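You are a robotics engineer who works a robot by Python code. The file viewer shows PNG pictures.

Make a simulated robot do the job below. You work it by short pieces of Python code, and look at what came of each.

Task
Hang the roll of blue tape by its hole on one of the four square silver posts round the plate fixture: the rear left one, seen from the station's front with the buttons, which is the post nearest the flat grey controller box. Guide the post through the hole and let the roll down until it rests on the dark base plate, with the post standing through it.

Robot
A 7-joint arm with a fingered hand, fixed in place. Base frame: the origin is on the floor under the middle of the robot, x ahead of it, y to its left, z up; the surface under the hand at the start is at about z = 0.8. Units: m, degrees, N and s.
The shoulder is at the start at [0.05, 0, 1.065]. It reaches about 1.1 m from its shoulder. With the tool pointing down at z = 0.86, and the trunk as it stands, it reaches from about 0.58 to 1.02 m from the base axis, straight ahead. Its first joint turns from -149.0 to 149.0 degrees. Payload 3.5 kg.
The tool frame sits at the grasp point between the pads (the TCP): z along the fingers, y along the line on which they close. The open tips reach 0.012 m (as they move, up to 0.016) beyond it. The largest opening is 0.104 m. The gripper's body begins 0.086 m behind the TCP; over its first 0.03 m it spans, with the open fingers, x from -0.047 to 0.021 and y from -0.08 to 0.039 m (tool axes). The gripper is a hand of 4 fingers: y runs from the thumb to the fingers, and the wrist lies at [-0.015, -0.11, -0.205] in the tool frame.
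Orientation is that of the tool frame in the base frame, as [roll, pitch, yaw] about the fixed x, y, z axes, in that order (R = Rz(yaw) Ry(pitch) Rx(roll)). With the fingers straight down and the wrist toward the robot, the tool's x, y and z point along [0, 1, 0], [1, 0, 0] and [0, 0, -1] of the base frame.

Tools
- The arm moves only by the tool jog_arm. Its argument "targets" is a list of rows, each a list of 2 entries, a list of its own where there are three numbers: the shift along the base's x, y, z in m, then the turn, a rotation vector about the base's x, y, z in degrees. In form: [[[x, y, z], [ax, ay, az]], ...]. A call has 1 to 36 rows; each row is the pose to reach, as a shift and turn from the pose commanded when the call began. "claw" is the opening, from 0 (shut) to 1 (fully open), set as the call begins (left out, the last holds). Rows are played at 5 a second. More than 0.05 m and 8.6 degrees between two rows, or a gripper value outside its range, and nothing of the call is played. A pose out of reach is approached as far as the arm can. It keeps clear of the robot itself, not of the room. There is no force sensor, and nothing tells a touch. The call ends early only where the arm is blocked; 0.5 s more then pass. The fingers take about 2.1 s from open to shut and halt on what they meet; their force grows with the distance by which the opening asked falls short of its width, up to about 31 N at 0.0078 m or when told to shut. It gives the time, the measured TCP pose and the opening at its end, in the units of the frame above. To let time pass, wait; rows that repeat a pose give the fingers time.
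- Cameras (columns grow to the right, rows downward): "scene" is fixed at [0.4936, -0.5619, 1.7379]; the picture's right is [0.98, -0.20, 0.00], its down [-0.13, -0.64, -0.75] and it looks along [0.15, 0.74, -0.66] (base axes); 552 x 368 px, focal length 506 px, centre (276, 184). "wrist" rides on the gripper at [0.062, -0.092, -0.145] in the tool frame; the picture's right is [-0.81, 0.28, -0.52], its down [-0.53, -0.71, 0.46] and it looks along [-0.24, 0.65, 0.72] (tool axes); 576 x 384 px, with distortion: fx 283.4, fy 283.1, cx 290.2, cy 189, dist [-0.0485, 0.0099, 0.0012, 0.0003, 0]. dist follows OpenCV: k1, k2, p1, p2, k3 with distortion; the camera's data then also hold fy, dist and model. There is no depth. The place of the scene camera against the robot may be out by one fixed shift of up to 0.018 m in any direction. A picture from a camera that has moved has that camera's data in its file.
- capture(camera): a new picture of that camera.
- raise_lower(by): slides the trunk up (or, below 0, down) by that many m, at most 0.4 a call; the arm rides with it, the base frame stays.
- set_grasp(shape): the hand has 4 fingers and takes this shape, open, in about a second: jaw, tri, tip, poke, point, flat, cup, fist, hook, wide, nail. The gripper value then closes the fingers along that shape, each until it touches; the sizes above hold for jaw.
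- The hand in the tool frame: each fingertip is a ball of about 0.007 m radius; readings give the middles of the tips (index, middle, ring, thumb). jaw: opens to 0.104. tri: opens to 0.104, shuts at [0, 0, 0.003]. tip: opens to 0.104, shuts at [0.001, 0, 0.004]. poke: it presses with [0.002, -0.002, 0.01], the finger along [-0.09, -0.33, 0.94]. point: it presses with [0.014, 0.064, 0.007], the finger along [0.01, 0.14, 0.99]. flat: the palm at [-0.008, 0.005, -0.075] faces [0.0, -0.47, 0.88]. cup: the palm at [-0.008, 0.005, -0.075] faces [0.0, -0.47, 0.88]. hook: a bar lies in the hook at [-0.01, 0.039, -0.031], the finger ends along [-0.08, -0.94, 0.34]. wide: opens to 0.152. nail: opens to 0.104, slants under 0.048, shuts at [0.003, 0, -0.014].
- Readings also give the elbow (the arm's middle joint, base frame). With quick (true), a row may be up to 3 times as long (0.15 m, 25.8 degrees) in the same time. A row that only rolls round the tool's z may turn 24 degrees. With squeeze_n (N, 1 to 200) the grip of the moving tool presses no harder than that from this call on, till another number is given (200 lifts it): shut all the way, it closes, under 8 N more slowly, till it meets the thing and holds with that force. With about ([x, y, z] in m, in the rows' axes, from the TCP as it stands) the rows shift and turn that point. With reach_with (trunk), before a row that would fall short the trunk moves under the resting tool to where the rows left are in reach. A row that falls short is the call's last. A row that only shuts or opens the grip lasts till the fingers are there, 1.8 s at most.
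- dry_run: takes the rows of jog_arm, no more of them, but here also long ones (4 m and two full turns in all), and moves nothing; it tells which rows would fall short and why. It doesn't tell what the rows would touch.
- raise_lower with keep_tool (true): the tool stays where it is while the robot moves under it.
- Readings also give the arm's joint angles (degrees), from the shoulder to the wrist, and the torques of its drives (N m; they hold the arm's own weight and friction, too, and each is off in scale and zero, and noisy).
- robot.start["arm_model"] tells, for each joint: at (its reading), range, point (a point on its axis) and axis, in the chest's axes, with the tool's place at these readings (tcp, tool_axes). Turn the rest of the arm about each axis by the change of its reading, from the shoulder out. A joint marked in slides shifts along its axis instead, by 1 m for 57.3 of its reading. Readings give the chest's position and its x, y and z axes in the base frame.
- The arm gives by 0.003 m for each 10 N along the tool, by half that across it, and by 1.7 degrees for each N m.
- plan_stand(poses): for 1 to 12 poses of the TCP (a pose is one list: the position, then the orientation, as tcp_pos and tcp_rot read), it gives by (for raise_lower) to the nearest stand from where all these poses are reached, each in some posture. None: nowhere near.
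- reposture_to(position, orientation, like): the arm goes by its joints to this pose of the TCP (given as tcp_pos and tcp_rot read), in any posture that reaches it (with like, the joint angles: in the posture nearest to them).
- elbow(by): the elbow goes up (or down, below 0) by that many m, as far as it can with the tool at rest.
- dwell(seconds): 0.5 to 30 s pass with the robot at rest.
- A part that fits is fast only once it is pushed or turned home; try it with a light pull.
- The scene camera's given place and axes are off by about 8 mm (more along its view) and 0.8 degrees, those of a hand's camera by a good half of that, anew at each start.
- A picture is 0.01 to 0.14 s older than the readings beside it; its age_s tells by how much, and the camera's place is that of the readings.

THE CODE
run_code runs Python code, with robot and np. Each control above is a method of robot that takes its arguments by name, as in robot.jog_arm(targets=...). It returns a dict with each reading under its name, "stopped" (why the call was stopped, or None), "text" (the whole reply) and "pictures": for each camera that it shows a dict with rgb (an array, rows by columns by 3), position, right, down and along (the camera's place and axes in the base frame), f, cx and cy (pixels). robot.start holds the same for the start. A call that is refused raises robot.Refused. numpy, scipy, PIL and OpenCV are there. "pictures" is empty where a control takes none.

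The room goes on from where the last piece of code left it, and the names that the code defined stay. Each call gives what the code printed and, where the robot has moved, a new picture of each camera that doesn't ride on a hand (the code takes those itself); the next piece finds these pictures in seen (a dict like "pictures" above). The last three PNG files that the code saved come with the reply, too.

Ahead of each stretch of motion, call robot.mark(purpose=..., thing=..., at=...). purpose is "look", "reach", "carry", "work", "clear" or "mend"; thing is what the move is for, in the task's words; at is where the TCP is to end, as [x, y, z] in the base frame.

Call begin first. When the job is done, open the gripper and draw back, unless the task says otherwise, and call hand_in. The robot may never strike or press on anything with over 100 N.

Request:
begin()

```text
The code runs in /workdir/runs/start0.
clock: 0.0
tcp_pos: [0.6402, 0.1293, 1.047]
tcp_rot: [-180.0, -0.1, 90.0]
grip_width: 0.1036
shape: jaw
fingertips: [[0.0062, 0.0582, 0.0021], [-0.0112, 0.0587, 0.0042], [-0.0274, 0.0592, -0.0001], [0.0003, -0.0587, 0.0022]]
joint angles: [-13.3, 110.8, 2.7, 4.7, -8.2, -74.7, 12.9]
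joint torques: [0.48, 13.89, 13.3, 8.7, -0.21, 0.83, 0.13]
elbow: [0.4394, 0.0941, 1.2172]
trunk travel left (down, up): [-0.55, 0.16]
chest position: [-0.0014, 0.0002, 1.0638]
chest axes: [[1.0, 0.0004, 0.0004], [-0.0004, 1.0, -0.0006], [-0.0004, 0.0006, 1.0]]
at 0 s; pictures: scene
```

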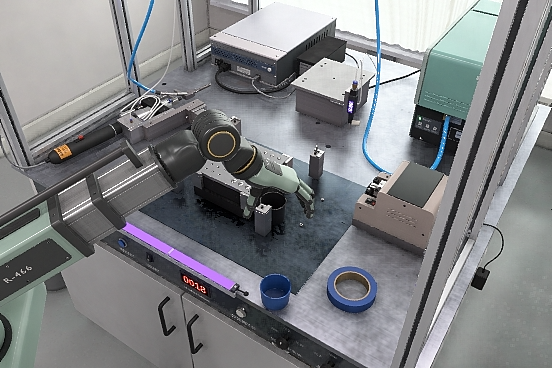

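```python
from PIL import Image
import cv2, json
def save(p,name,s=3,box=None):
    im=Image.fromarray(p['rgb'].astype(np.uint8))
    if box: im=im.crop(box)
    im=im.resize((im.width*s,im.height*s),Image.LANCZOS); im.save(name)
print({k:v for k,v in robot.start.items() if k not in('pictures',)})
S0=robot.start['pictures']['scene']
print({k:v for k,v in S0.items() if k!='rgb'})
w=robot.capture(camera='wrist')
W0=w['pictures']['wrist']
print({k:v for k,v in W0.items() if k!='rgb'})
save(S0,'s0.png'); save(W0,'w0.png',2)
```

```text
{'stopped': None, 'text': 'clock: 0.0\ntcp_pos: [0.6402, 0.1293, 1.047]\ntcp_rot: [-180.0, -0.1, 90.0]\ngrip_width: 0.1036\nshape: jaw\nfingertips: [[0.0062, 0.0582, 0.0021], [-0.0112, 0.0587, 0.0042], [-0.0274, 0.0592, -0.0001], [0.0003, -0.0587, 0.0022]]\njoint angles: [-13.3, 110.8, 2.7, 4.7, -8.2, -74.7, 12.9]\njoint torques: [0.48, 13.89, 13.3, 8.7, -0.21, 0.83, 0.13]\nelbow: [0.4394, 0.0941, 1.2172]\ntrunk travel left (down, up): [-0.55, 0.16]\nchest position: [-0.0014, 0.0002, 1.0638]\nchest axes: [[1.0, 0.0004, 0.0004], [-0.0004, 1.0, -0.0006], [-0.0004, 0.0006, 1.0]]', 'clock': 0.0, 'tcp_pos': [0.6402, 0.1293, 1.047], 'tcp_rot': [-180.0, -0.1, 90.0], 'grip_width': 0.1036, 'shape': 'jaw', 'fingertips': [[0.0062, 0.0582, 0.0021], [-0.0112, 0.0587, 0.0042], [-0.0274, 0.0592, -0.0001], [0.0003, -0.0587, 0.0022]], 'joint angles': [-13.3, 110.8, 2.7, 4.7, -8.2, -74.7, 12.9], 'joint torques': [0.48, 13.89, 13.3, 8.7, -0.21, 0.83, 0.13], 'elbow': [0.4394, 0.0941, 1.2172], 'trunk travel left (down, up)': [-0.55, 0.16], 'chest position': [-0.0014, 0.0002, 1.0638], 'chest axes': [[1.0, 0.0004, 0.0004], [-0.0004, 1.0, -0.0006], [-0.0004, 0.0006, 1.0]], 'arm_model': {'at': [-13.32, 110.77, 2.66, 4.65, -8.25, -74.67, 12.89], 'range': [[-147.0, 147.0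], [38.0, 138.0], [0.0, 14.0], [0.0, 14.0], [-164.0, 164.0], [-115.0, 115.0], [-172.0, 172.0]], 'point': [[0.0504, -0.0005, -0.1294], [0.0505, -0.0006, 0.0006], [0.3475, 0.0696, 0.1163], [0.4396, 0.0914, 0.1522], [0.4396, 0.0914, 0.1522], [0.5306, 0.1129, 0.1876], [0.5697, 0.113, 0.1357]], 'axis': [[-0.0004, 0.0006, -1.0], [0.2304, -0.9731, -0.0007], [0.91, 0.2152, 0.3544], [0.91, 0.2152, 0.3544], [0.91, 0.2152, 0.3544], [0.1786, -0.9748, 0.1335], [0.6015, 0.0008, -0.7989]], 'slides': [False, False, True, True, False, False, False], 'tcp': [0.6409, 0.1281, -0.0177], 'tool_axes': [[-0.0005, 1.0, 0.0007], [1.0, 0.0005, -0.0004], [-0.0004, 0.0007, -1.0]]}}
{'position': array([ 0.4936, -0.5619,  1.7379]), 'right': array([ 0.98 , -0.199,  0.   ]), 'down': array([-0.1306, -0.6431, -0.7546]), 'along': array([ 0.1502,  0.7395, -0.6562]), 'f': 505.5, 'cx': 276.0, 'cy': 184.0, 'age_s': 0.102}
{'position': array([0.5478, 0.1939, 1.1905]), 'right': array([ 0.277 , -0.8098,  0.5171]), 'down': array([-0.7113, -0.5347, -0.4562]), 'along': array([ 0.646 , -0.2414, -0.7242]), 'f': 283.4, 'cx': 290.2, 'cy': 189.0, 'fy': 283.1, 'dist': array([-0.0485,  0.0099,  0.0012,  0.0003,  0.    ]), 'model': 'radial', 'age_s': 0.033}
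at 0 s; pictures: s0.png, w0.png
```

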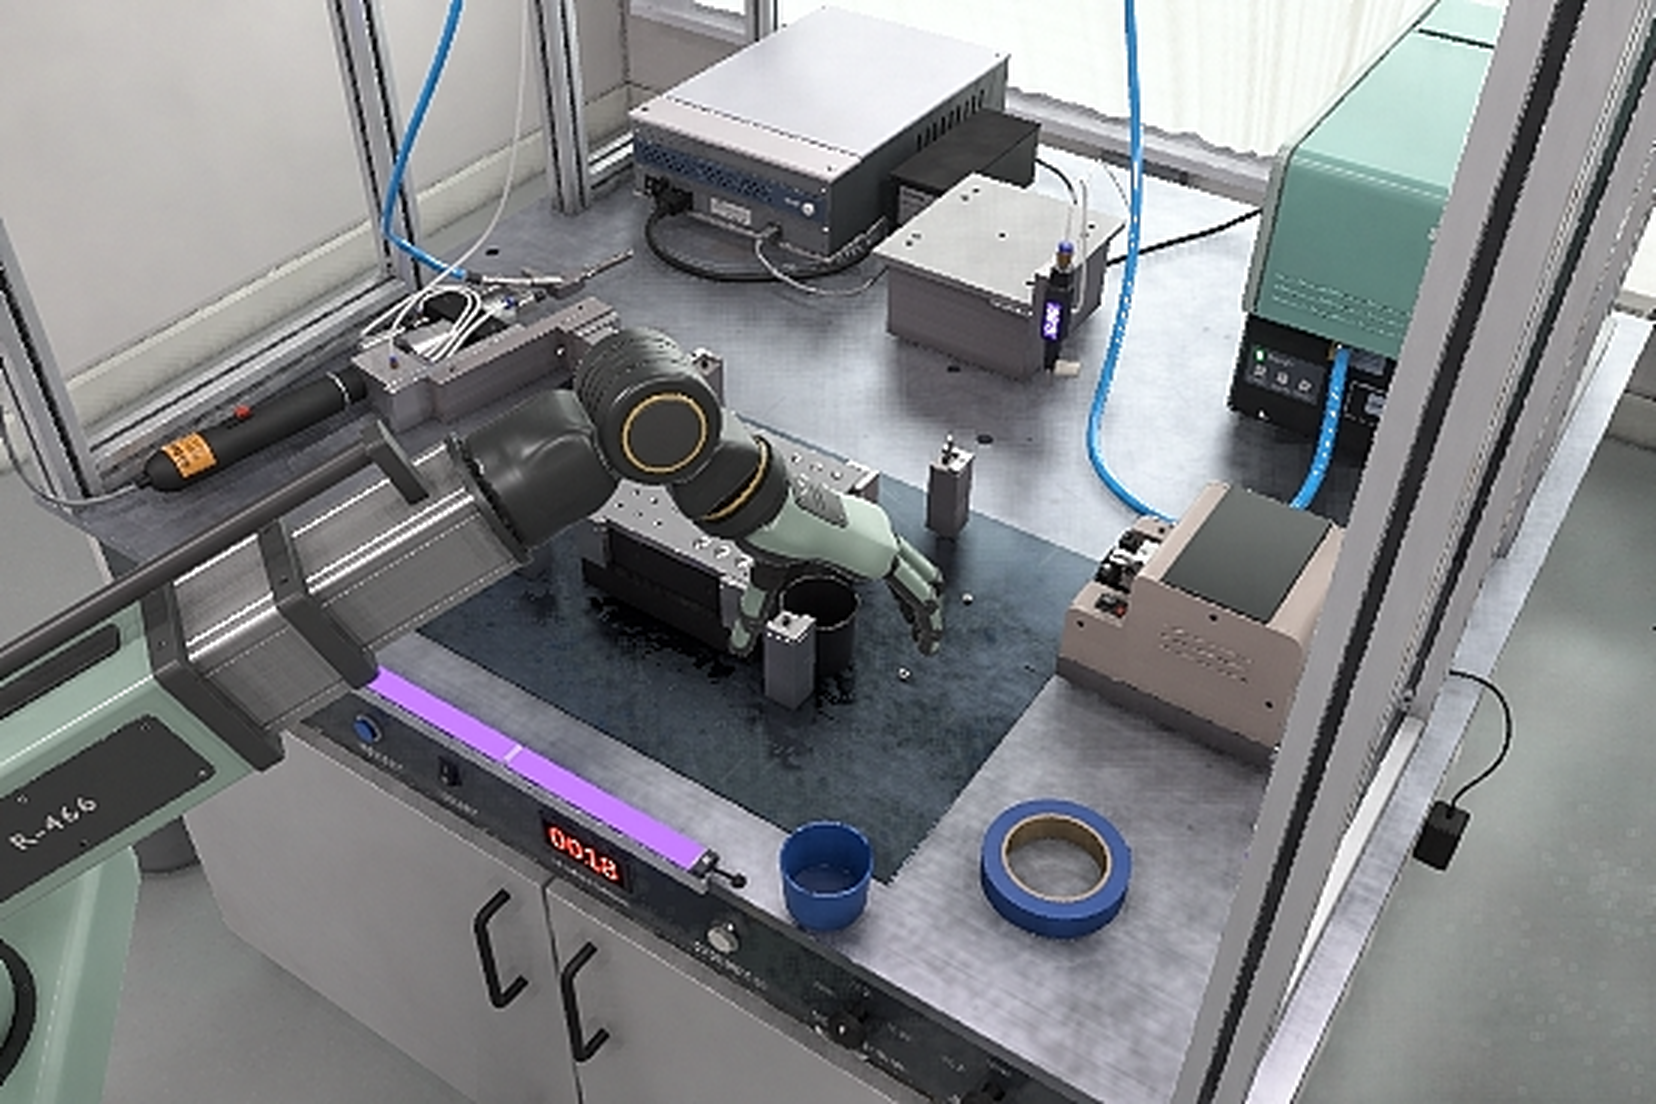

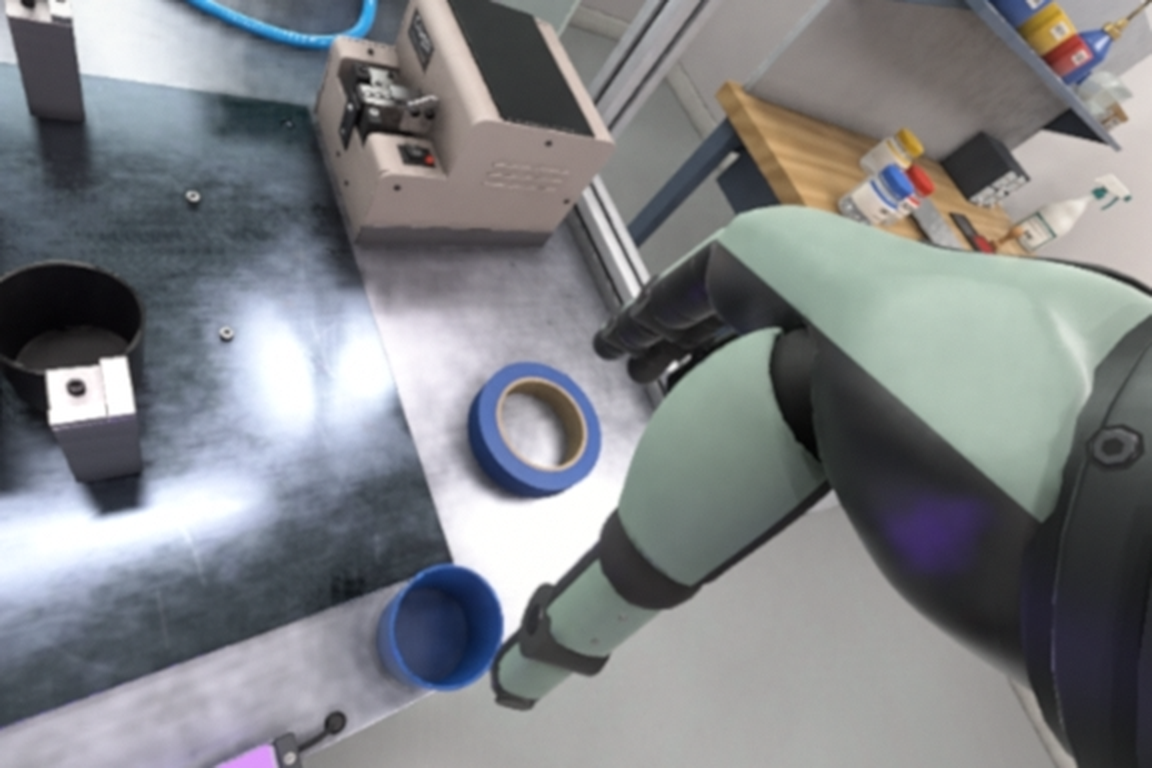

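```python
def ray(p,u,v):
    if 'dist' in p:
        K=np.array([[p['f'],0,p['cx']],[0,p['fy'],p['cy']],[0,0,1]])
        x,y=cv2.undistortPoints(np.array([[[u,v]]],float),K,np.array(p['dist']))[0,0]
    else:
        x,y=(u-p['cx'])/p['f'],(v-p['cy'])/p['f']
    d=x*np.array(p['right'])+y*np.array(p['down'])+np.array(p['along'])
    return np.array(p['position']),d/np.linalg.norm(d)
def onz(p,u,v,z):
    o,d=ray(p,u,v); return o+d*(z-o[2])/d[2]
def proj(p,X):
    X=np.atleast_2d(X)-np.array(p['position'])
    x=X@np.array(p['right']);y=X@np.array(p['down']);z=X@np.array(p['along'])
    x=x/z;y=y/z
    if 'dist' in p:
        k1,k2,p1,p2,k3=p['dist'];r2=x*x+y*y;f=1+k1*r2+k2*r2*r2+k3*r2**3
        x,y=x*f+2*p1*x*y+p2*(r2+2*x*x),y*f+p1*(r2+2*y*y)+2*p2*x*y
    return np.c_[p['f']*x+p['cx'],p.get('fy',p['f'])*y+p['cy']]
def tri(obs):
    A=np.zeros((3,3));b=np.zeros(3);R=[]
    for p,u,v in obs:
        o,d=ray(p,u,v);M=np.eye(3)-np.outer(d,d);A+=M;b+=M@o;R.append((M,o))
    X=np.linalg.solve(A,b)
    return X,[float(np.linalg.norm(M@(X-o))) for M,o in R]
def crop(p,name,box,s=10,grid=10,pts=None):
    from PIL import ImageDraw
    im=Image.fromarray(p['rgb'].astype(np.uint8)).crop(box)
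    im=im.resize((im.width*s,im.height*s),Image.BICUBIC)
    d=ImageDraw.Draw(im)
    for x in range((box[0]//grid+1)*grid,box[2],grid):
        X=(x-box[0]+.5)*s; d.line([X,0,X,8],fill=(255,255,0)); d.text((X+2,8),str(x),fill=(255,255,0))
    for y in range((box[1]//grid+1)*grid,box[3],grid):
        Y=(y-box[1]+.5)*s; d.line([0,Y,8,Y],fill=(255,255,0)); d.text((10,Y-4),str(y),fill=(255,255,0))
    if pts is not None:
        for u,v in pts:
            X=(u-box[0]+.5)*s;Y=(v-box[1]+.5)*s; d.ellipse([X-1.5,Y-1.5,X+1.5,Y+1.5],fill=(255,0,0))
    im.save(name)
crop(S0,'a.png',(250,250,390,325),9)
crop(S0,'b.png',(190,100,340,245),8)
crop(W0,'c.png',(175,165,315,355),6)
for n,a,b in [('tape',(352,285),(268.5,212)),('cup',(275.5,286),(221,313)),('FRscrew',(262.5,207.5),(38,193.5)),('nut1',(322,199.5),(96,98)),('nut2',(301,224),(113,166))]:
    print(n,tri([(S0,*a),(W0,*b)]))
```

```text
tape (array([0.80091826, 0.0932413 , 0.82982831]), [0.0019009272005384682, 0.00190092720053844])
cup (array([0.62974445, 0.10514437, 0.85436398]), [0.0018474465761758997, 0.0018474465761760105])
FRscrew (array([0.64043307, 0.31719234, 0.88904874]), [0.002054566724667771, 0.002054566724667779])
nut1 (array([0.81483544, 0.39068722, 0.82001973]), [0.003937010973328515, 0.003937010973328294])
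nut2 (array([0.73689232, 0.30852301, 0.82201266]), [0.002530509460811333, 0.0025305094608114136])
at 0 s; pictures: a.png, b.png, c.png
```

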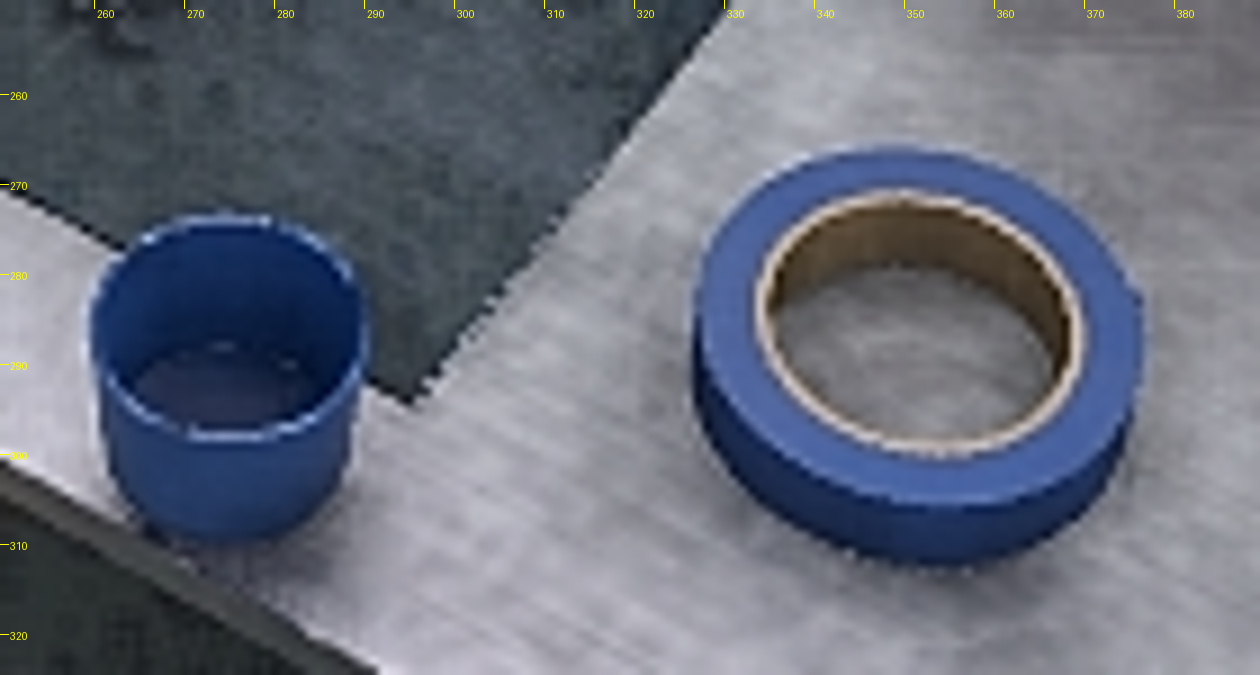

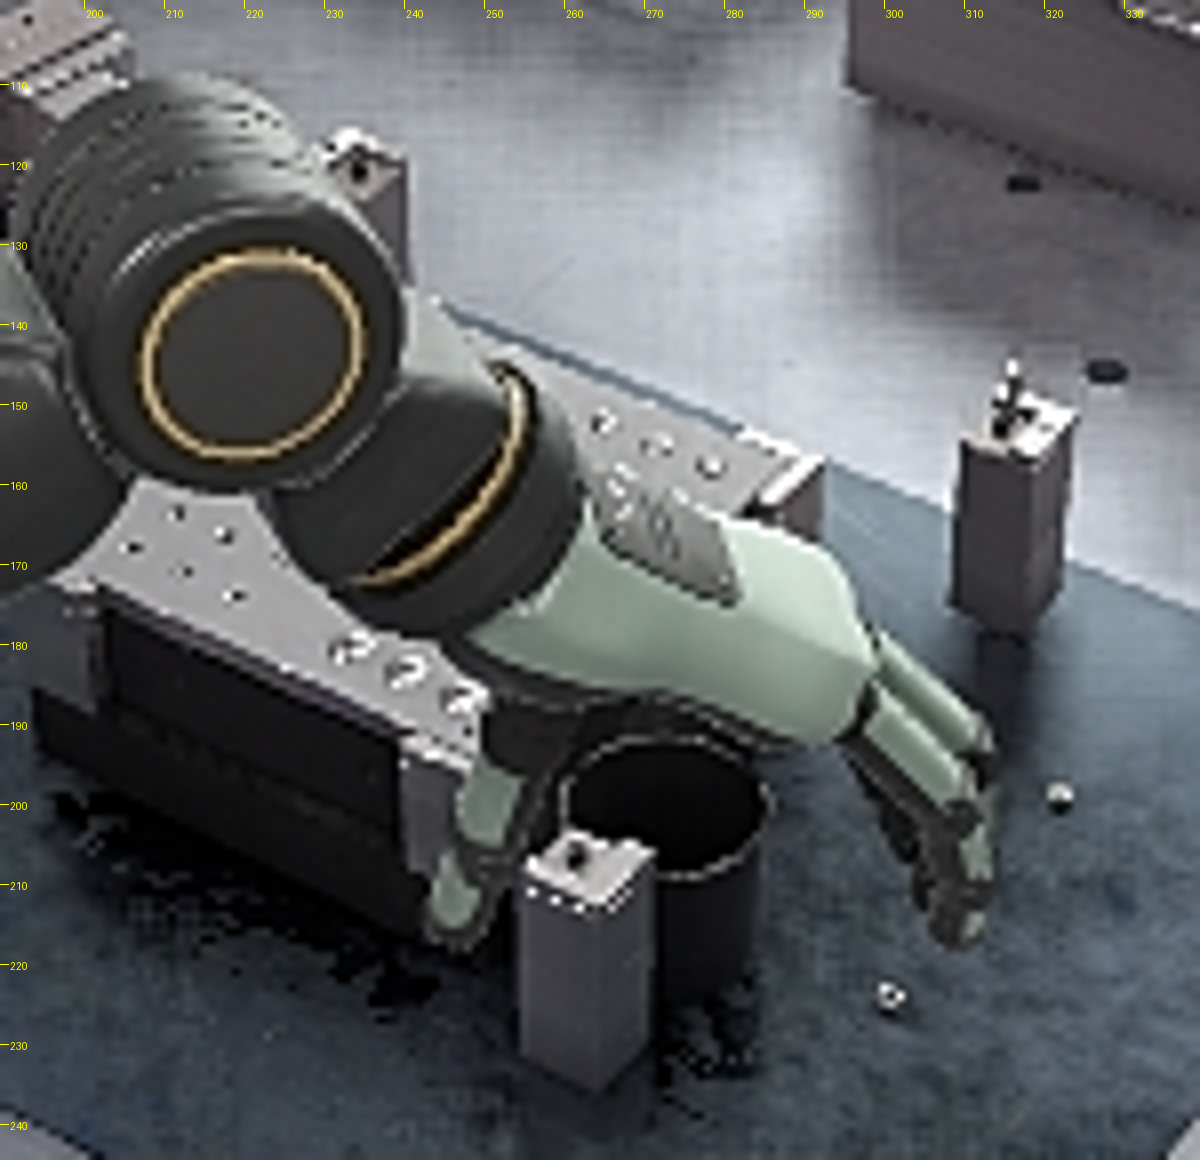

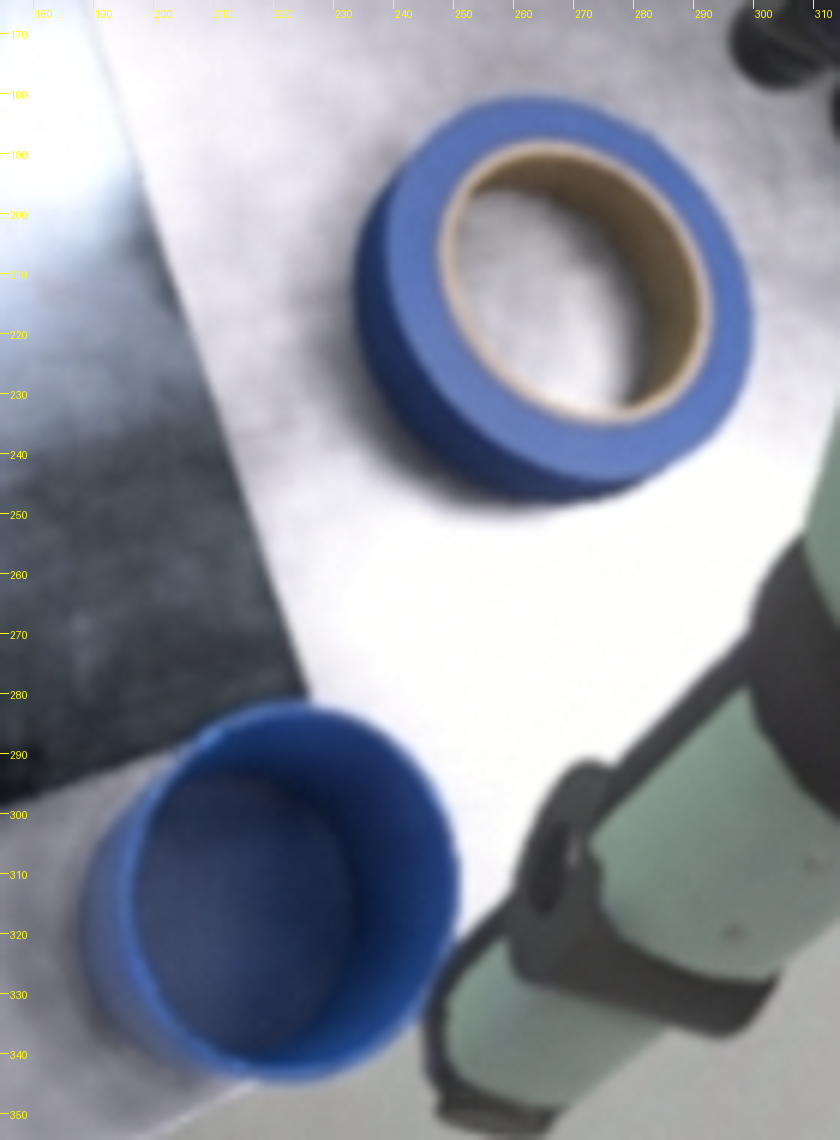

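```python
from scipy.spatial.transform import Rotation as Rot
from scipy.optimize import least_squares
def Rof(r): return Rot.from_euler('xyz',r['tcp_rot'],degrees=True).as_matrix()
def tips(r): return np.array(r['tcp_pos'])+np.array(r['fingertips'])@Rof(r).T
print(proj(S0,tips(robot.start))); print(proj(W0,tips(robot.start)))
def px(box,s,P): return [(x/s+box[0]-.5,y/s+box[1]-.5) for x,y in P]
So=px((250,250),9,[(900,146),(800,165),(725,230),(697,310),(730,410),(820,480),(940,506),(1060,480),(1125,410),(1144,330),(1110,245),(1020,175)])
Si=px((250,250),9,[(900,198),(810,225),(767,295),(800,380),(880,432),(945,443),(1030,412),(1072,335),(1040,260),(970,212)])
Sb=px((250,250),9,[(940,568),(830,545),(740,480),(1060,538),(1110,480)])
Wo=px((175,165),6,[(530,95),(440,125),(388,230),(410,350),(490,440),(610,482),(710,430),(754,320),(720,205),(640,128)])
Wi=px((175,165),6,[(545,153),(480,180),(453,250),(480,335),(540,392),(610,411),(675,380),(700,305),(675,230),(615,172)])
Wb=px((175,165),6,[(354,290),(380,385),(450,465),(555,504)])
def res(q,which):
    x,y,z,ro,ri,h=q;out=[]
    for p,O,I,B in which:
        for P,r,zz in((O,ro,z),(I,ri,z),(B,ro,z-h)):
            for u,v in P:
                X=onz(p,u,v,zz); out.append(np.hypot(X[0]-x,X[1]-y)-r)
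    return np.array(out)
f=least_squares(res,[.8,.09,.83,.056,.038,.025],args=([(S0,So,Si,Sb),(W0,Wo,Wi,Wb)],));print(f.x,np.std(f.fun))
for z in(.82,.83,.84):
  for wch in([(S0,So,Si,Sb)],[(W0,Wo,Wi,Wb)]):
    f=least_squares(lambda q:res([q[0],q[1],z,*q[2:]],wch),[.8,.09,.056,.038,.025]);print(z,f.x.round(4),np.std(f.fun))
crop(W0,'c.png',(0,165,100,265),10)
crop(W0,'a.png',(0,0,120,110),9)
print('RL',onz(S0,234,119,0.885),'RR',onz(S0,316,152,0.885),'FR',onz(S0,263,208,0.885))
```

```text
[[307.26243276 208.07386211]
 [309.64039003 214.85190619]
 [312.07396808 219.01580275]
 [249.43558071 218.49222666]]
[[308.12904348 176.62912944]
 [324.31450358 189.56161781]
 [343.65209425 197.59231471]
 [262.9059157  339.61213969]]
[0.80062092 0.08967246 0.83496909 0.05470559 0.03693278 0.02421505] 0.0030774300328833713
0.82 [0.8018 0.0994 0.0557 0.0376 0.0252] 0.0006719179147618436
0.82 [0.8152 0.0874 0.0572 0.0383 0.0229] 0.0006620540989754194
0.83 [0.7984 0.0922 0.0551 0.0372 0.025 ] 0.0006645977500938929
0.83 [0.808  0.0902 0.0556 0.0372 0.0223] 0.0006441848925254985
0.84 [0.795  0.085  0.0545 0.0368 0.0247] 0.0006572775854271303
0.84 [0.8008 0.0931 0.0541 0.0362 0.0217] 0.0006263156860752663
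RL [0.62411816 0.71740957 0.885     ] RR [0.82444556 0.50972704 0.885     ] FR [0.64001292 0.31818583 0.885     ]
at 0 s; pictures: c.png, a.png
```

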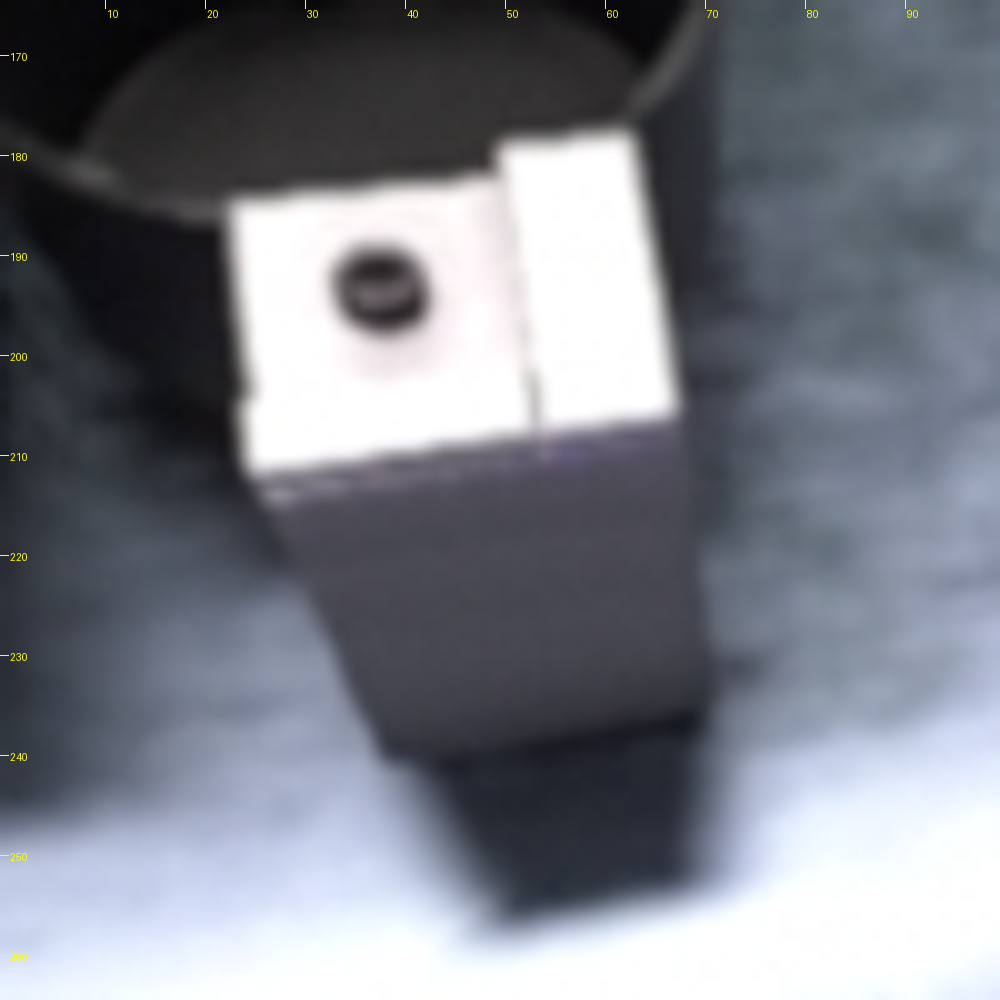

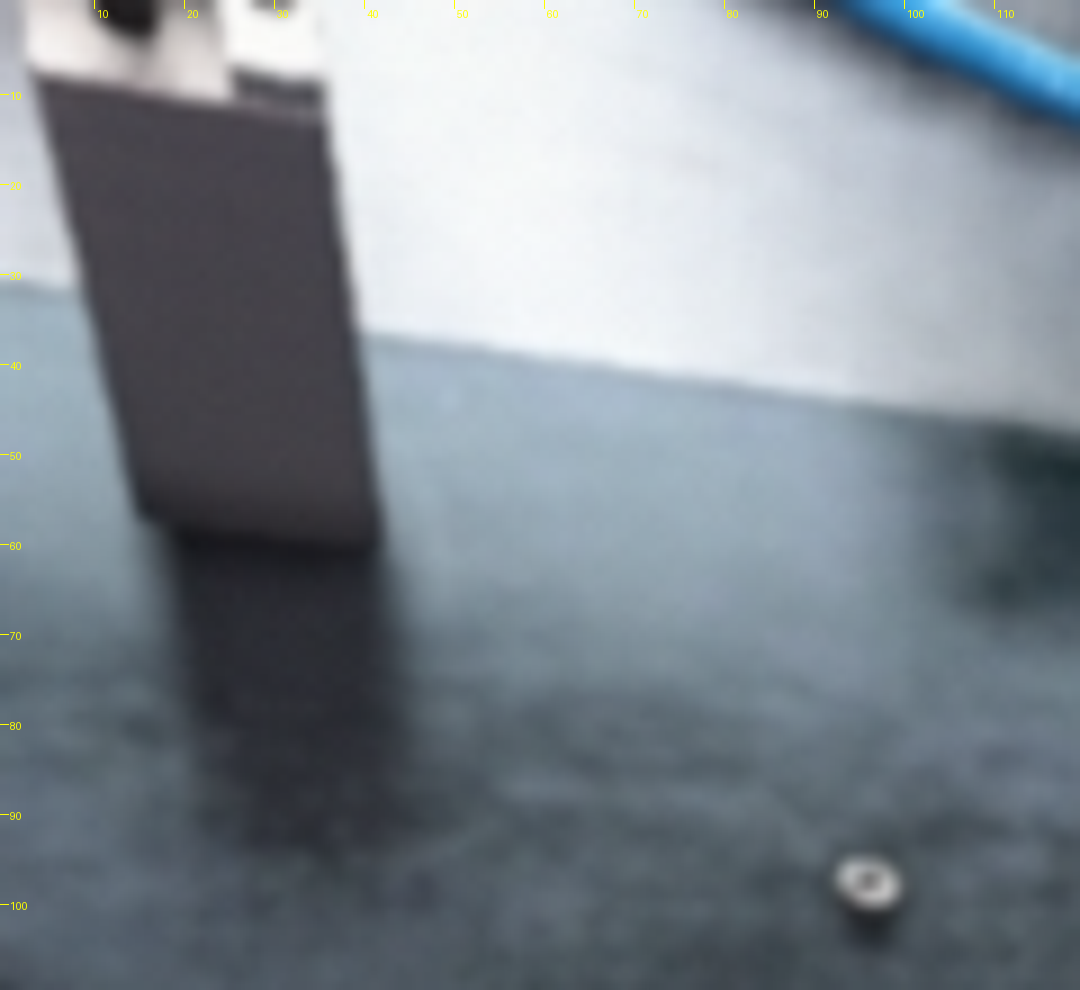

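```python
for zt in(.88,.89):
    T=[onz(W0,*p,zt) for p in[(23.5,211.5),(67,205.5),(62.5,177),(22,184)]]
    print(np.round(T,4),[np.linalg.norm(T[i]-T[i-1]).round(4) for i in range(4)])
    for t,b in((T[0],(37.5,240)),(T[1],(70,235.5))):
        o,d=ray(W0,*b); s=(t[:2]-o[:2])@d[:2]/(d[:2]@d[:2]); print('  base',o+s*d)
    for a,b in(((263.5,212.5),(263.5,235.5)),((317.5,156),(316.5,179))):
        t=onz(S0,*a,zt);o,d=ray(S0,*b); s=(t[:2]-o[:2])@d[:2]/(d[:2]@d[:2]); print('  scene base',t,o+s*d)
for n,p in dict(matFR=(295.5,294),matFL=(138,210),matR=(365,187),matL=(245,138),fixRR=(292,157),fixFR=(249,195),grey=(200,100),grey2=(205,108)).items():
    print(n,onz(S0,*p,.815).round(3),onz(S0,*p,.875).round(3))
def yawR(a): return [180,0,90+a]
for a in(-30,0,20,45,70,90):
    print(a,robot.plan_stand(poses=[[[.80,.09,.825],yawR(a)]])['text'],'|',robot.plan_stand(poses=[[[.625,.717,.83],yawR(a)],[[.625,.717,.95],yawR(a)]])['text'])
```

```text
[[0.6255 0.3182 0.88  ]
 [0.6485 0.2956 0.88  ]
 [0.6708 0.3181 0.88  ]
 [0.646  0.3375 0.88  ]] [np.float64(0.0282), np.float64(0.0323), np.float64(0.0317), np.float64(0.0315)]
  base [0.62608912 0.31784388 0.7996509 ]
  base [0.64711525 0.29690418 0.79491628]
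  scene base [0.63921813 0.30756415 0.88      ] [0.63791986 0.30777959 0.79882066]
  scene base [0.82576841 0.4976034  0.88      ] [0.82731237 0.49711688 0.79666682]
[[0.623  0.3142 0.89  ]
 [0.6452 0.2923 0.89  ]
 [0.6668 0.3141 0.89  ]
 [0.6428 0.3329 0.89  ]] [np.float64(0.0273), np.float64(0.0312), np.float64(0.0307), np.float64(0.0304)]
  base [0.62356773 0.31385213 0.81223863]
  base [0.64391669 0.29358682 0.8076565 ]
  scene base [0.63752075 0.29742935 0.89      ] [0.63623762 0.29764228 0.80976692]
  scene base [0.82189653 0.48525344 0.89      ] [0.8234225  0.48477258 0.80763819]
matFR [0.673 0.104 0.815] [0.661 0.061 0.875]
matFL [0.329 0.448 0.815] [0.34  0.383 0.875]
matR [0.943 0.417 0.815] [0.914 0.353 0.875]
matL [0.654 0.711 0.815] [0.643 0.628 0.875]
fixRR [0.776 0.588 0.815] [0.757 0.513 0.875]
fixFR [0.624 0.448 0.815] [0.615 0.382 0.875]
grey [0.536 0.962 0.815] [0.534 0.863 0.875]
grey2 [0.548 0.907 0.815] [0.545 0.812 0.875]
Traceback (most recent call last):
  File "code4", line 13, in <module>
    print(a,robot.plan_stand(poses=[[[.80,.09,.825],yawR(a)]])['text'],'|',robot.plan_stand(poses=[[[.625,.717,.83],yawR(a)],[[.625,.717,.95],yawR(a)]])['text'])
            ~~~~~~~~~~~~~~~~^^^^^^^^^^^^^^^^^^^^^^^^^^^^^^^^^^
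Refused: a pose must be a list of 6 entries
at 0 s; pictures: none, as the robot has not moved
```

```python
R0=Rof(robot.start);P0=np.array(robot.start['tcp_pos'])
def ontoolx(p,u,v,x,P=P0,R=R0):
    o,d=ray(p,u,v);o=R.T@(o-P);d=R.T@d;return (o+d*(x-o[0])/d[0]).round(3)
print('wrist: thumb edge')
for q in[(262,340),(283,315),(320,285),(360,225),(400,185),(305,255),(315,215),(345,180),(390,164),(358,120),(395,160),(365,160),(335,155)]:
    print(q,ontoolx(W0,*q,0.0),ontoolx(W0,*q,0.01),ontoolx(W0,*q,0.02))
print('scene underside')
for q in[(246,215),(250,200),(256,197),(259,191),(265,189),(272,189),(280,190),(288,193),(295,194),(300,203),(309,215)]:
    print(q,ontoolx(S0,*q,-0.04),ontoolx(S0,*q,-0.02),ontoolx(S0,*q,0))
for q in[(295,95),(330,190),(272,120),(180,120),(168,378)]: print(q,onz(W0,*q,.81).round(3))
for q in[(392,365),(423,255),(352,222)]: print(q,onz(S0,*q,.81).round(3))
for a in(0,20,45,70):
    print(a,robot.plan_stand(poses=[[.80,.09,.825]+yawR(a)])['text'],'|',robot.plan_stand(poses=[[.625,.717,.83]+yawR(a),[.625,.717,.95]+yawR(a)])['text'])
crop(W0,'a.png',(230,80,520,370),4,20)
```

```text
wrist: thumb edge
(262, 340) [ 0.    -0.059  0.004] [ 0.01  -0.064 -0.019] [ 0.02  -0.069 -0.042]
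(283, 315) [ 0.    -0.048 -0.011] [ 0.01  -0.054 -0.032] [ 0.02  -0.061 -0.052]
(320, 285) [ 0.    -0.037 -0.039] [ 0.01  -0.046 -0.055] [ 0.02  -0.054 -0.071]
(360, 225) [ 0.    -0.013 -0.06 ] [ 0.01  -0.025 -0.073] [ 0.02  -0.038 -0.086]
(400, 185) [ 0.    -0.002 -0.083] [ 0.01  -0.016 -0.092] [ 0.02  -0.03  -0.101]
(305, 255) [ 0.    -0.014 -0.016] [ 0.01  -0.026 -0.036] [ 0.02  -0.038 -0.056]
(315, 215) [ 0.     0.016 -0.015] [ 0.01  -0.001 -0.034] [ 0.02  -0.018 -0.054]
(345, 180) [ 0.    0.03 -0.04] [ 0.01   0.011 -0.056] [ 0.02  -0.008 -0.072]
(390, 164) [ 0.     0.016 -0.076] [ 0.01  -0.    -0.086] [ 0.02  -0.017 -0.097]
(358, 120) [ 0.     0.096 -0.04 ] [ 0.01   0.067 -0.056] [ 0.02   0.038 -0.072]
(395, 160) [ 0.     0.017 -0.079] [ 0.01  -0.    -0.089] [ 0.02  -0.017 -0.099]
(365, 160) [ 0.     0.036 -0.056] [ 0.01   0.016 -0.07 ] [ 0.02  -0.004 -0.083]
(335, 155) [ 0.     0.072 -0.019] [ 0.01   0.046 -0.038] [ 0.02   0.021 -0.057]
scene underside
(246, 215) [-0.04  -0.07  -0.048] [-0.02  -0.067 -0.029] [ 0.    -0.065 -0.009]
(250, 200) [-0.04  -0.061 -0.084] [-0.02  -0.059 -0.065] [ 0.    -0.056 -0.046]
(256, 197) [-0.04  -0.05  -0.089] [-0.02  -0.047 -0.071] [ 0.    -0.044 -0.052]
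(259, 191) [-0.04  -0.045 -0.102] [-0.02  -0.042 -0.084] [ 0.    -0.038 -0.066]
(265, 189) [-0.04  -0.034 -0.105] [-0.02  -0.031 -0.087] [ 0.    -0.027 -0.069]
(272, 189) [-0.04  -0.022 -0.103] [-0.02  -0.018 -0.085] [ 0.    -0.014 -0.067]
(280, 190) [-0.04  -0.007 -0.098] [-0.02  -0.003 -0.08 ] [ 0.     0.001 -0.061]
(288, 193) [-0.04   0.007 -0.088] [-0.02   0.012 -0.07 ] [ 0.     0.017 -0.051]
(295, 194) [-0.04   0.02  -0.084] [-0.02   0.025 -0.065] [ 0.     0.031 -0.046]
(300, 203) [-0.04  0.03 -0.06] [-0.02   0.036 -0.04 ] [ 0.     0.041 -0.021]
(309, 215) [-0.04   0.049 -0.025] [-0.02   0.055 -0.005] [0.    0.061 0.016]
(295, 95) [1.148 0.142 0.81 ]
(330, 190) [ 0.945 -0.014  0.81 ]
(272, 120) [1.02 0.16 0.81]
(180, 120) [0.88  0.291 0.81 ]
(168, 378) [0.559 0.119 0.81 ]
(392, 365) [ 0.822 -0.098  0.81 ]
(423, 255) [1.001 0.158 0.81 ]
(352, 222) [0.868 0.299 0.81 ]
0 by: 0.0 | by: None
20 by: 0.0 | by: None
45 by: 0.0 | by: 0.0
70 by: 0.0 | by: None
at 0 s; pictures: scene, a.png
```

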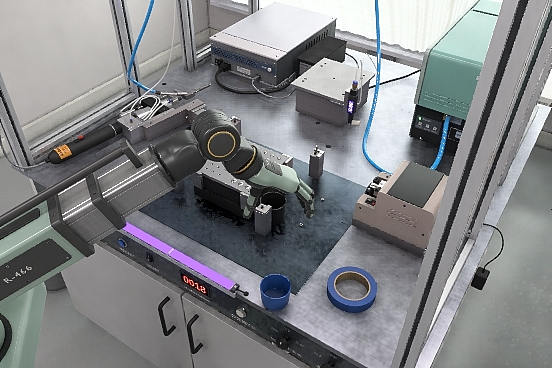

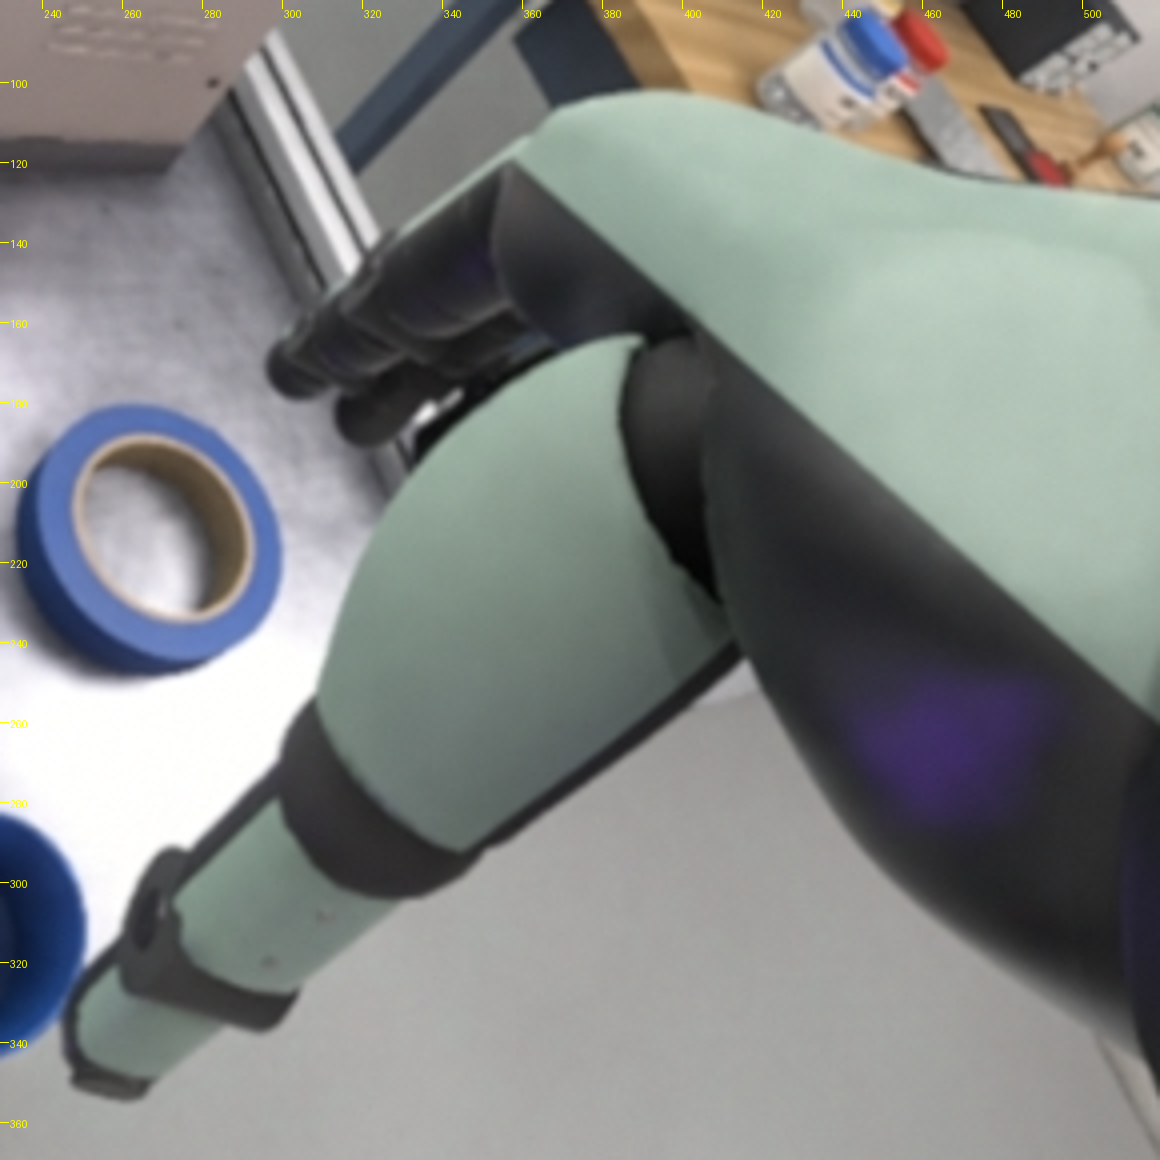

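```python
def Rt(yaw,tilt=0,pitch=0):
    # yaw about base z; tilt about tool y (positive: hand leans to its -x side)
    Rb=np.array([[0,1,0],[1,0,0],[0,0,-1.]])
    return Rot.from_euler('z',yaw,degrees=True).as_matrix()@Rot.from_euler('y',pitch,degrees=True).as_matrix()@Rot.from_euler('x',tilt,degrees=True).as_matrix()@Rb
def row(P,R,Pc,Rc): return [(np.array(P)-Pc).tolist(),Rot.from_matrix(R@Rc.T).as_rotvec(degrees=True).tolist()]
print(Rt(0,25).round(2))
for yaw,tilt in[(20,0),(35,0),(45,0),(55,0),(70,0),(35,20),(45,20),(55,20)]:
    rows=[row([.8,.09,.95],Rt(10,tilt),P0,R0),row([.625,.717,.97],Rt(yaw,tilt),P0,R0),row([.625,.717,.825],Rt(yaw,tilt),P0,R0)]
    print(yaw,tilt,robot.dry_run(targets=rows)['text'])
```

```text
[[ 0.    1.    0.  ]
 [ 0.91  0.    0.42]
 [ 0.42  0.   -0.91]]
20 0 every row is in reach
fingertips at the last pose, as now bent (base frame): [[0.678, 0.742, 0.822], [0.684, 0.726, 0.821], [0.69, 0.71, 0.825], [0.57, 0.696, 0.823]]
35 0 every row is in reach
fingertips at the last pose, as now bent (base frame): [[0.669, 0.755, 0.822], [0.68, 0.741, 0.821], [0.69, 0.727, 0.825], [0.577, 0.683, 0.823]]
45 0 every row is in reach
fingertips at the last pose, as now bent (base frame): [[0.662, 0.762, 0.822], [0.675, 0.75, 0.821], [0.687, 0.738, 0.825], [0.584, 0.675, 0.823]]
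55 0 every row is in reach
fingertips at the last pose, as now bent (base frame): [[0.654, 0.767, 0.822], [0.668, 0.758, 0.821], [0.682, 0.749, 0.825], [0.591, 0.668, 0.823]]
70 0 every row is in reach
fingertips at the last pose, as now bent (base frame): [[0.639, 0.773, 0.822], [0.656, 0.768, 0.821], [0.672, 0.762, 0.825], [0.605, 0.661, 0.823]]
35 20 every row is in reach
fingertips at the last pose, as now bent (base frame): [[0.669, 0.755, 0.824], [0.679, 0.743, 0.817], [0.689, 0.729, 0.815], [0.577, 0.683, 0.823]]
45 20 every row is in reach
fingertips at the last pose, as now bent (base frame): [[0.662, 0.762, 0.824], [0.673, 0.752, 0.817], [0.686, 0.74, 0.815], [0.583, 0.675, 0.823]]
55 20 every row is in reach
fingertips at the last pose, as now bent (base frame): [[0.653, 0.768, 0.824], [0.666, 0.76, 0.817], [0.681, 0.75, 0.815], [0.591, 0.668, 0.823]]
at 0 s; pictures: scene
```

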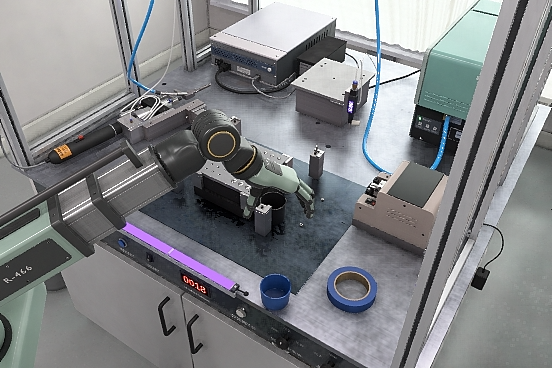

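```python
from scipy.spatial.transform import Slerp
cur={'P':P0.copy(),'R':Rt(0,0)}
def path(way,step=0.035,ang=6.0,ease=True,n=None):
    # way: list of (P,R); smooth resampling
    Ps=[cur['P']]+[np.array(w[0],float) for w in way];Rs=[cur['R']]+[w[1] for w in way]
    L=[0]
    for i in range(1,len(Ps)):
        a=np.degrees(Rot.from_matrix(Rs[i]@Rs[i-1].T).magnitude())
        L.append(L[-1]+max(np.linalg.norm(Ps[i]-Ps[i-1])/step,a/ang,1e-3))
    L=np.array(L);N=n or max(1,int(np.ceil(L[-1]*(1.25 if ease else 1))))
    t=np.arange(1,N+1)/N
    if ease: t=0.5*t+0.5*(3*t*t-2*t**3)
    s=np.clip(t*L[-1],0,L[-1]);sl=Slerp(L,Rot.from_matrix(Rs))
    Pa=np.array(Ps)
    return [(np.array([np.interp(x,L,Pa[:,k]) for k in range(3)]),sl(x).as_matrix()) for x in s]
def go(way,hold=0,claw=None,squeeze=None,**k):
    pts=path(way,**k);pts+= [pts[-1]]*hold
    rows=[row(p,r,cur['P'],cur['R']) for p,r in pts]
    kw={}
    if claw is not None: kw['claw']=claw
    if squeeze is not None: kw['squeeze_n']=squeeze
    r=robot.jog_arm(targets=rows,**kw)
    cur['P'],cur['R']=pts[-1]
    print(len(rows),'rows; stopped',r['stopped']);print(r['text']);print('err',(np.array(r['tcp_pos'])-cur['P']).round(4))
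    return r
def wcap(): return robot.capture(camera='wrist')['pictures']['wrist']
robot.mark(purpose='reach',thing='roll of blue tape',at=[0.80,0.09,0.92])
r=robot.set_grasp(shape='wide');print(r['text'])
r1=go([([0.795,0.09,0.92],Rt(6,10))],claw=0.88)
W1=wcap();save(W1,'w1.png',2)
S1=robot.capture(camera='scene')['pictures']['scene'];save(S1,'s1.png',3)
crop(S1,'b.png',(170,90,290,190),10)
```

```text
clock: 0.9
tcp_pos: [0.6405, 0.1288, 1.0475]
tcp_rot: [179.9, 0.0, 90.0]
grip_width: 0.1499
shape: wide
fingertips: [[0.0058, 0.082, -0.014], [-0.0113, 0.0821, -0.0109], [-0.0278, 0.0823, -0.0166], [-0.0005, -0.0825, -0.0146]]
joint angles: [-13.3, 110.8, 2.7, 4.7, -8.2, -74.7, 12.8]
joint torques: [-0.03, 13.34, 12.53, 8.45, -0.29, 0.91, 0.14]
elbow: [0.4394, 0.0941, 1.2172]
trunk travel left (down, up): [-0.55, 0.16]
chest position: [-0.0013, 0.0002, 1.0638]
chest axes: [[1.0, 0.0, 0.0004], [0.0, 1.0, -0.0006], [-0.0004, 0.0006, 1.0]]
8 rows; stopped None
clock: 3.9
tcp_pos: [0.7964, 0.0895, 0.9201]
tcp_rot: [179.9, -10.0, 96.1]
grip_width: 0.1324
shape: wide
fingertips: [[0.0069, 0.0729, -0.0058], [-0.0112, 0.074, -0.0052], [-0.0274, 0.0746, -0.0089], [0.0007, -0.0741, -0.0068]]
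joint angles: [-2.5, 94.9, 6.0, 7.9, 11.8, -58.3, -3.0]
joint torques: [1.14, 18.86, 2.84, 1.67, 0.14, 0.73, 0.04]
elbow: [0.5904, 0.024, 1.1119]
joints allow a turn about the tool's z of: [120.0, -120.0]
trunk travel left (down, up): [-0.55, 0.16]
chest position: [-0.0011, 0.0001, 1.0638]
chest axes: [[1.0, 0.0, 0.0002], [0.0, 1.0, -0.0005], [-0.0002, 0.0005, 1.0]]
err [ 0.0014 -0.0005  0.0001]
at 4 s; pictures: scene, w1.png, s1.png, b.png
```

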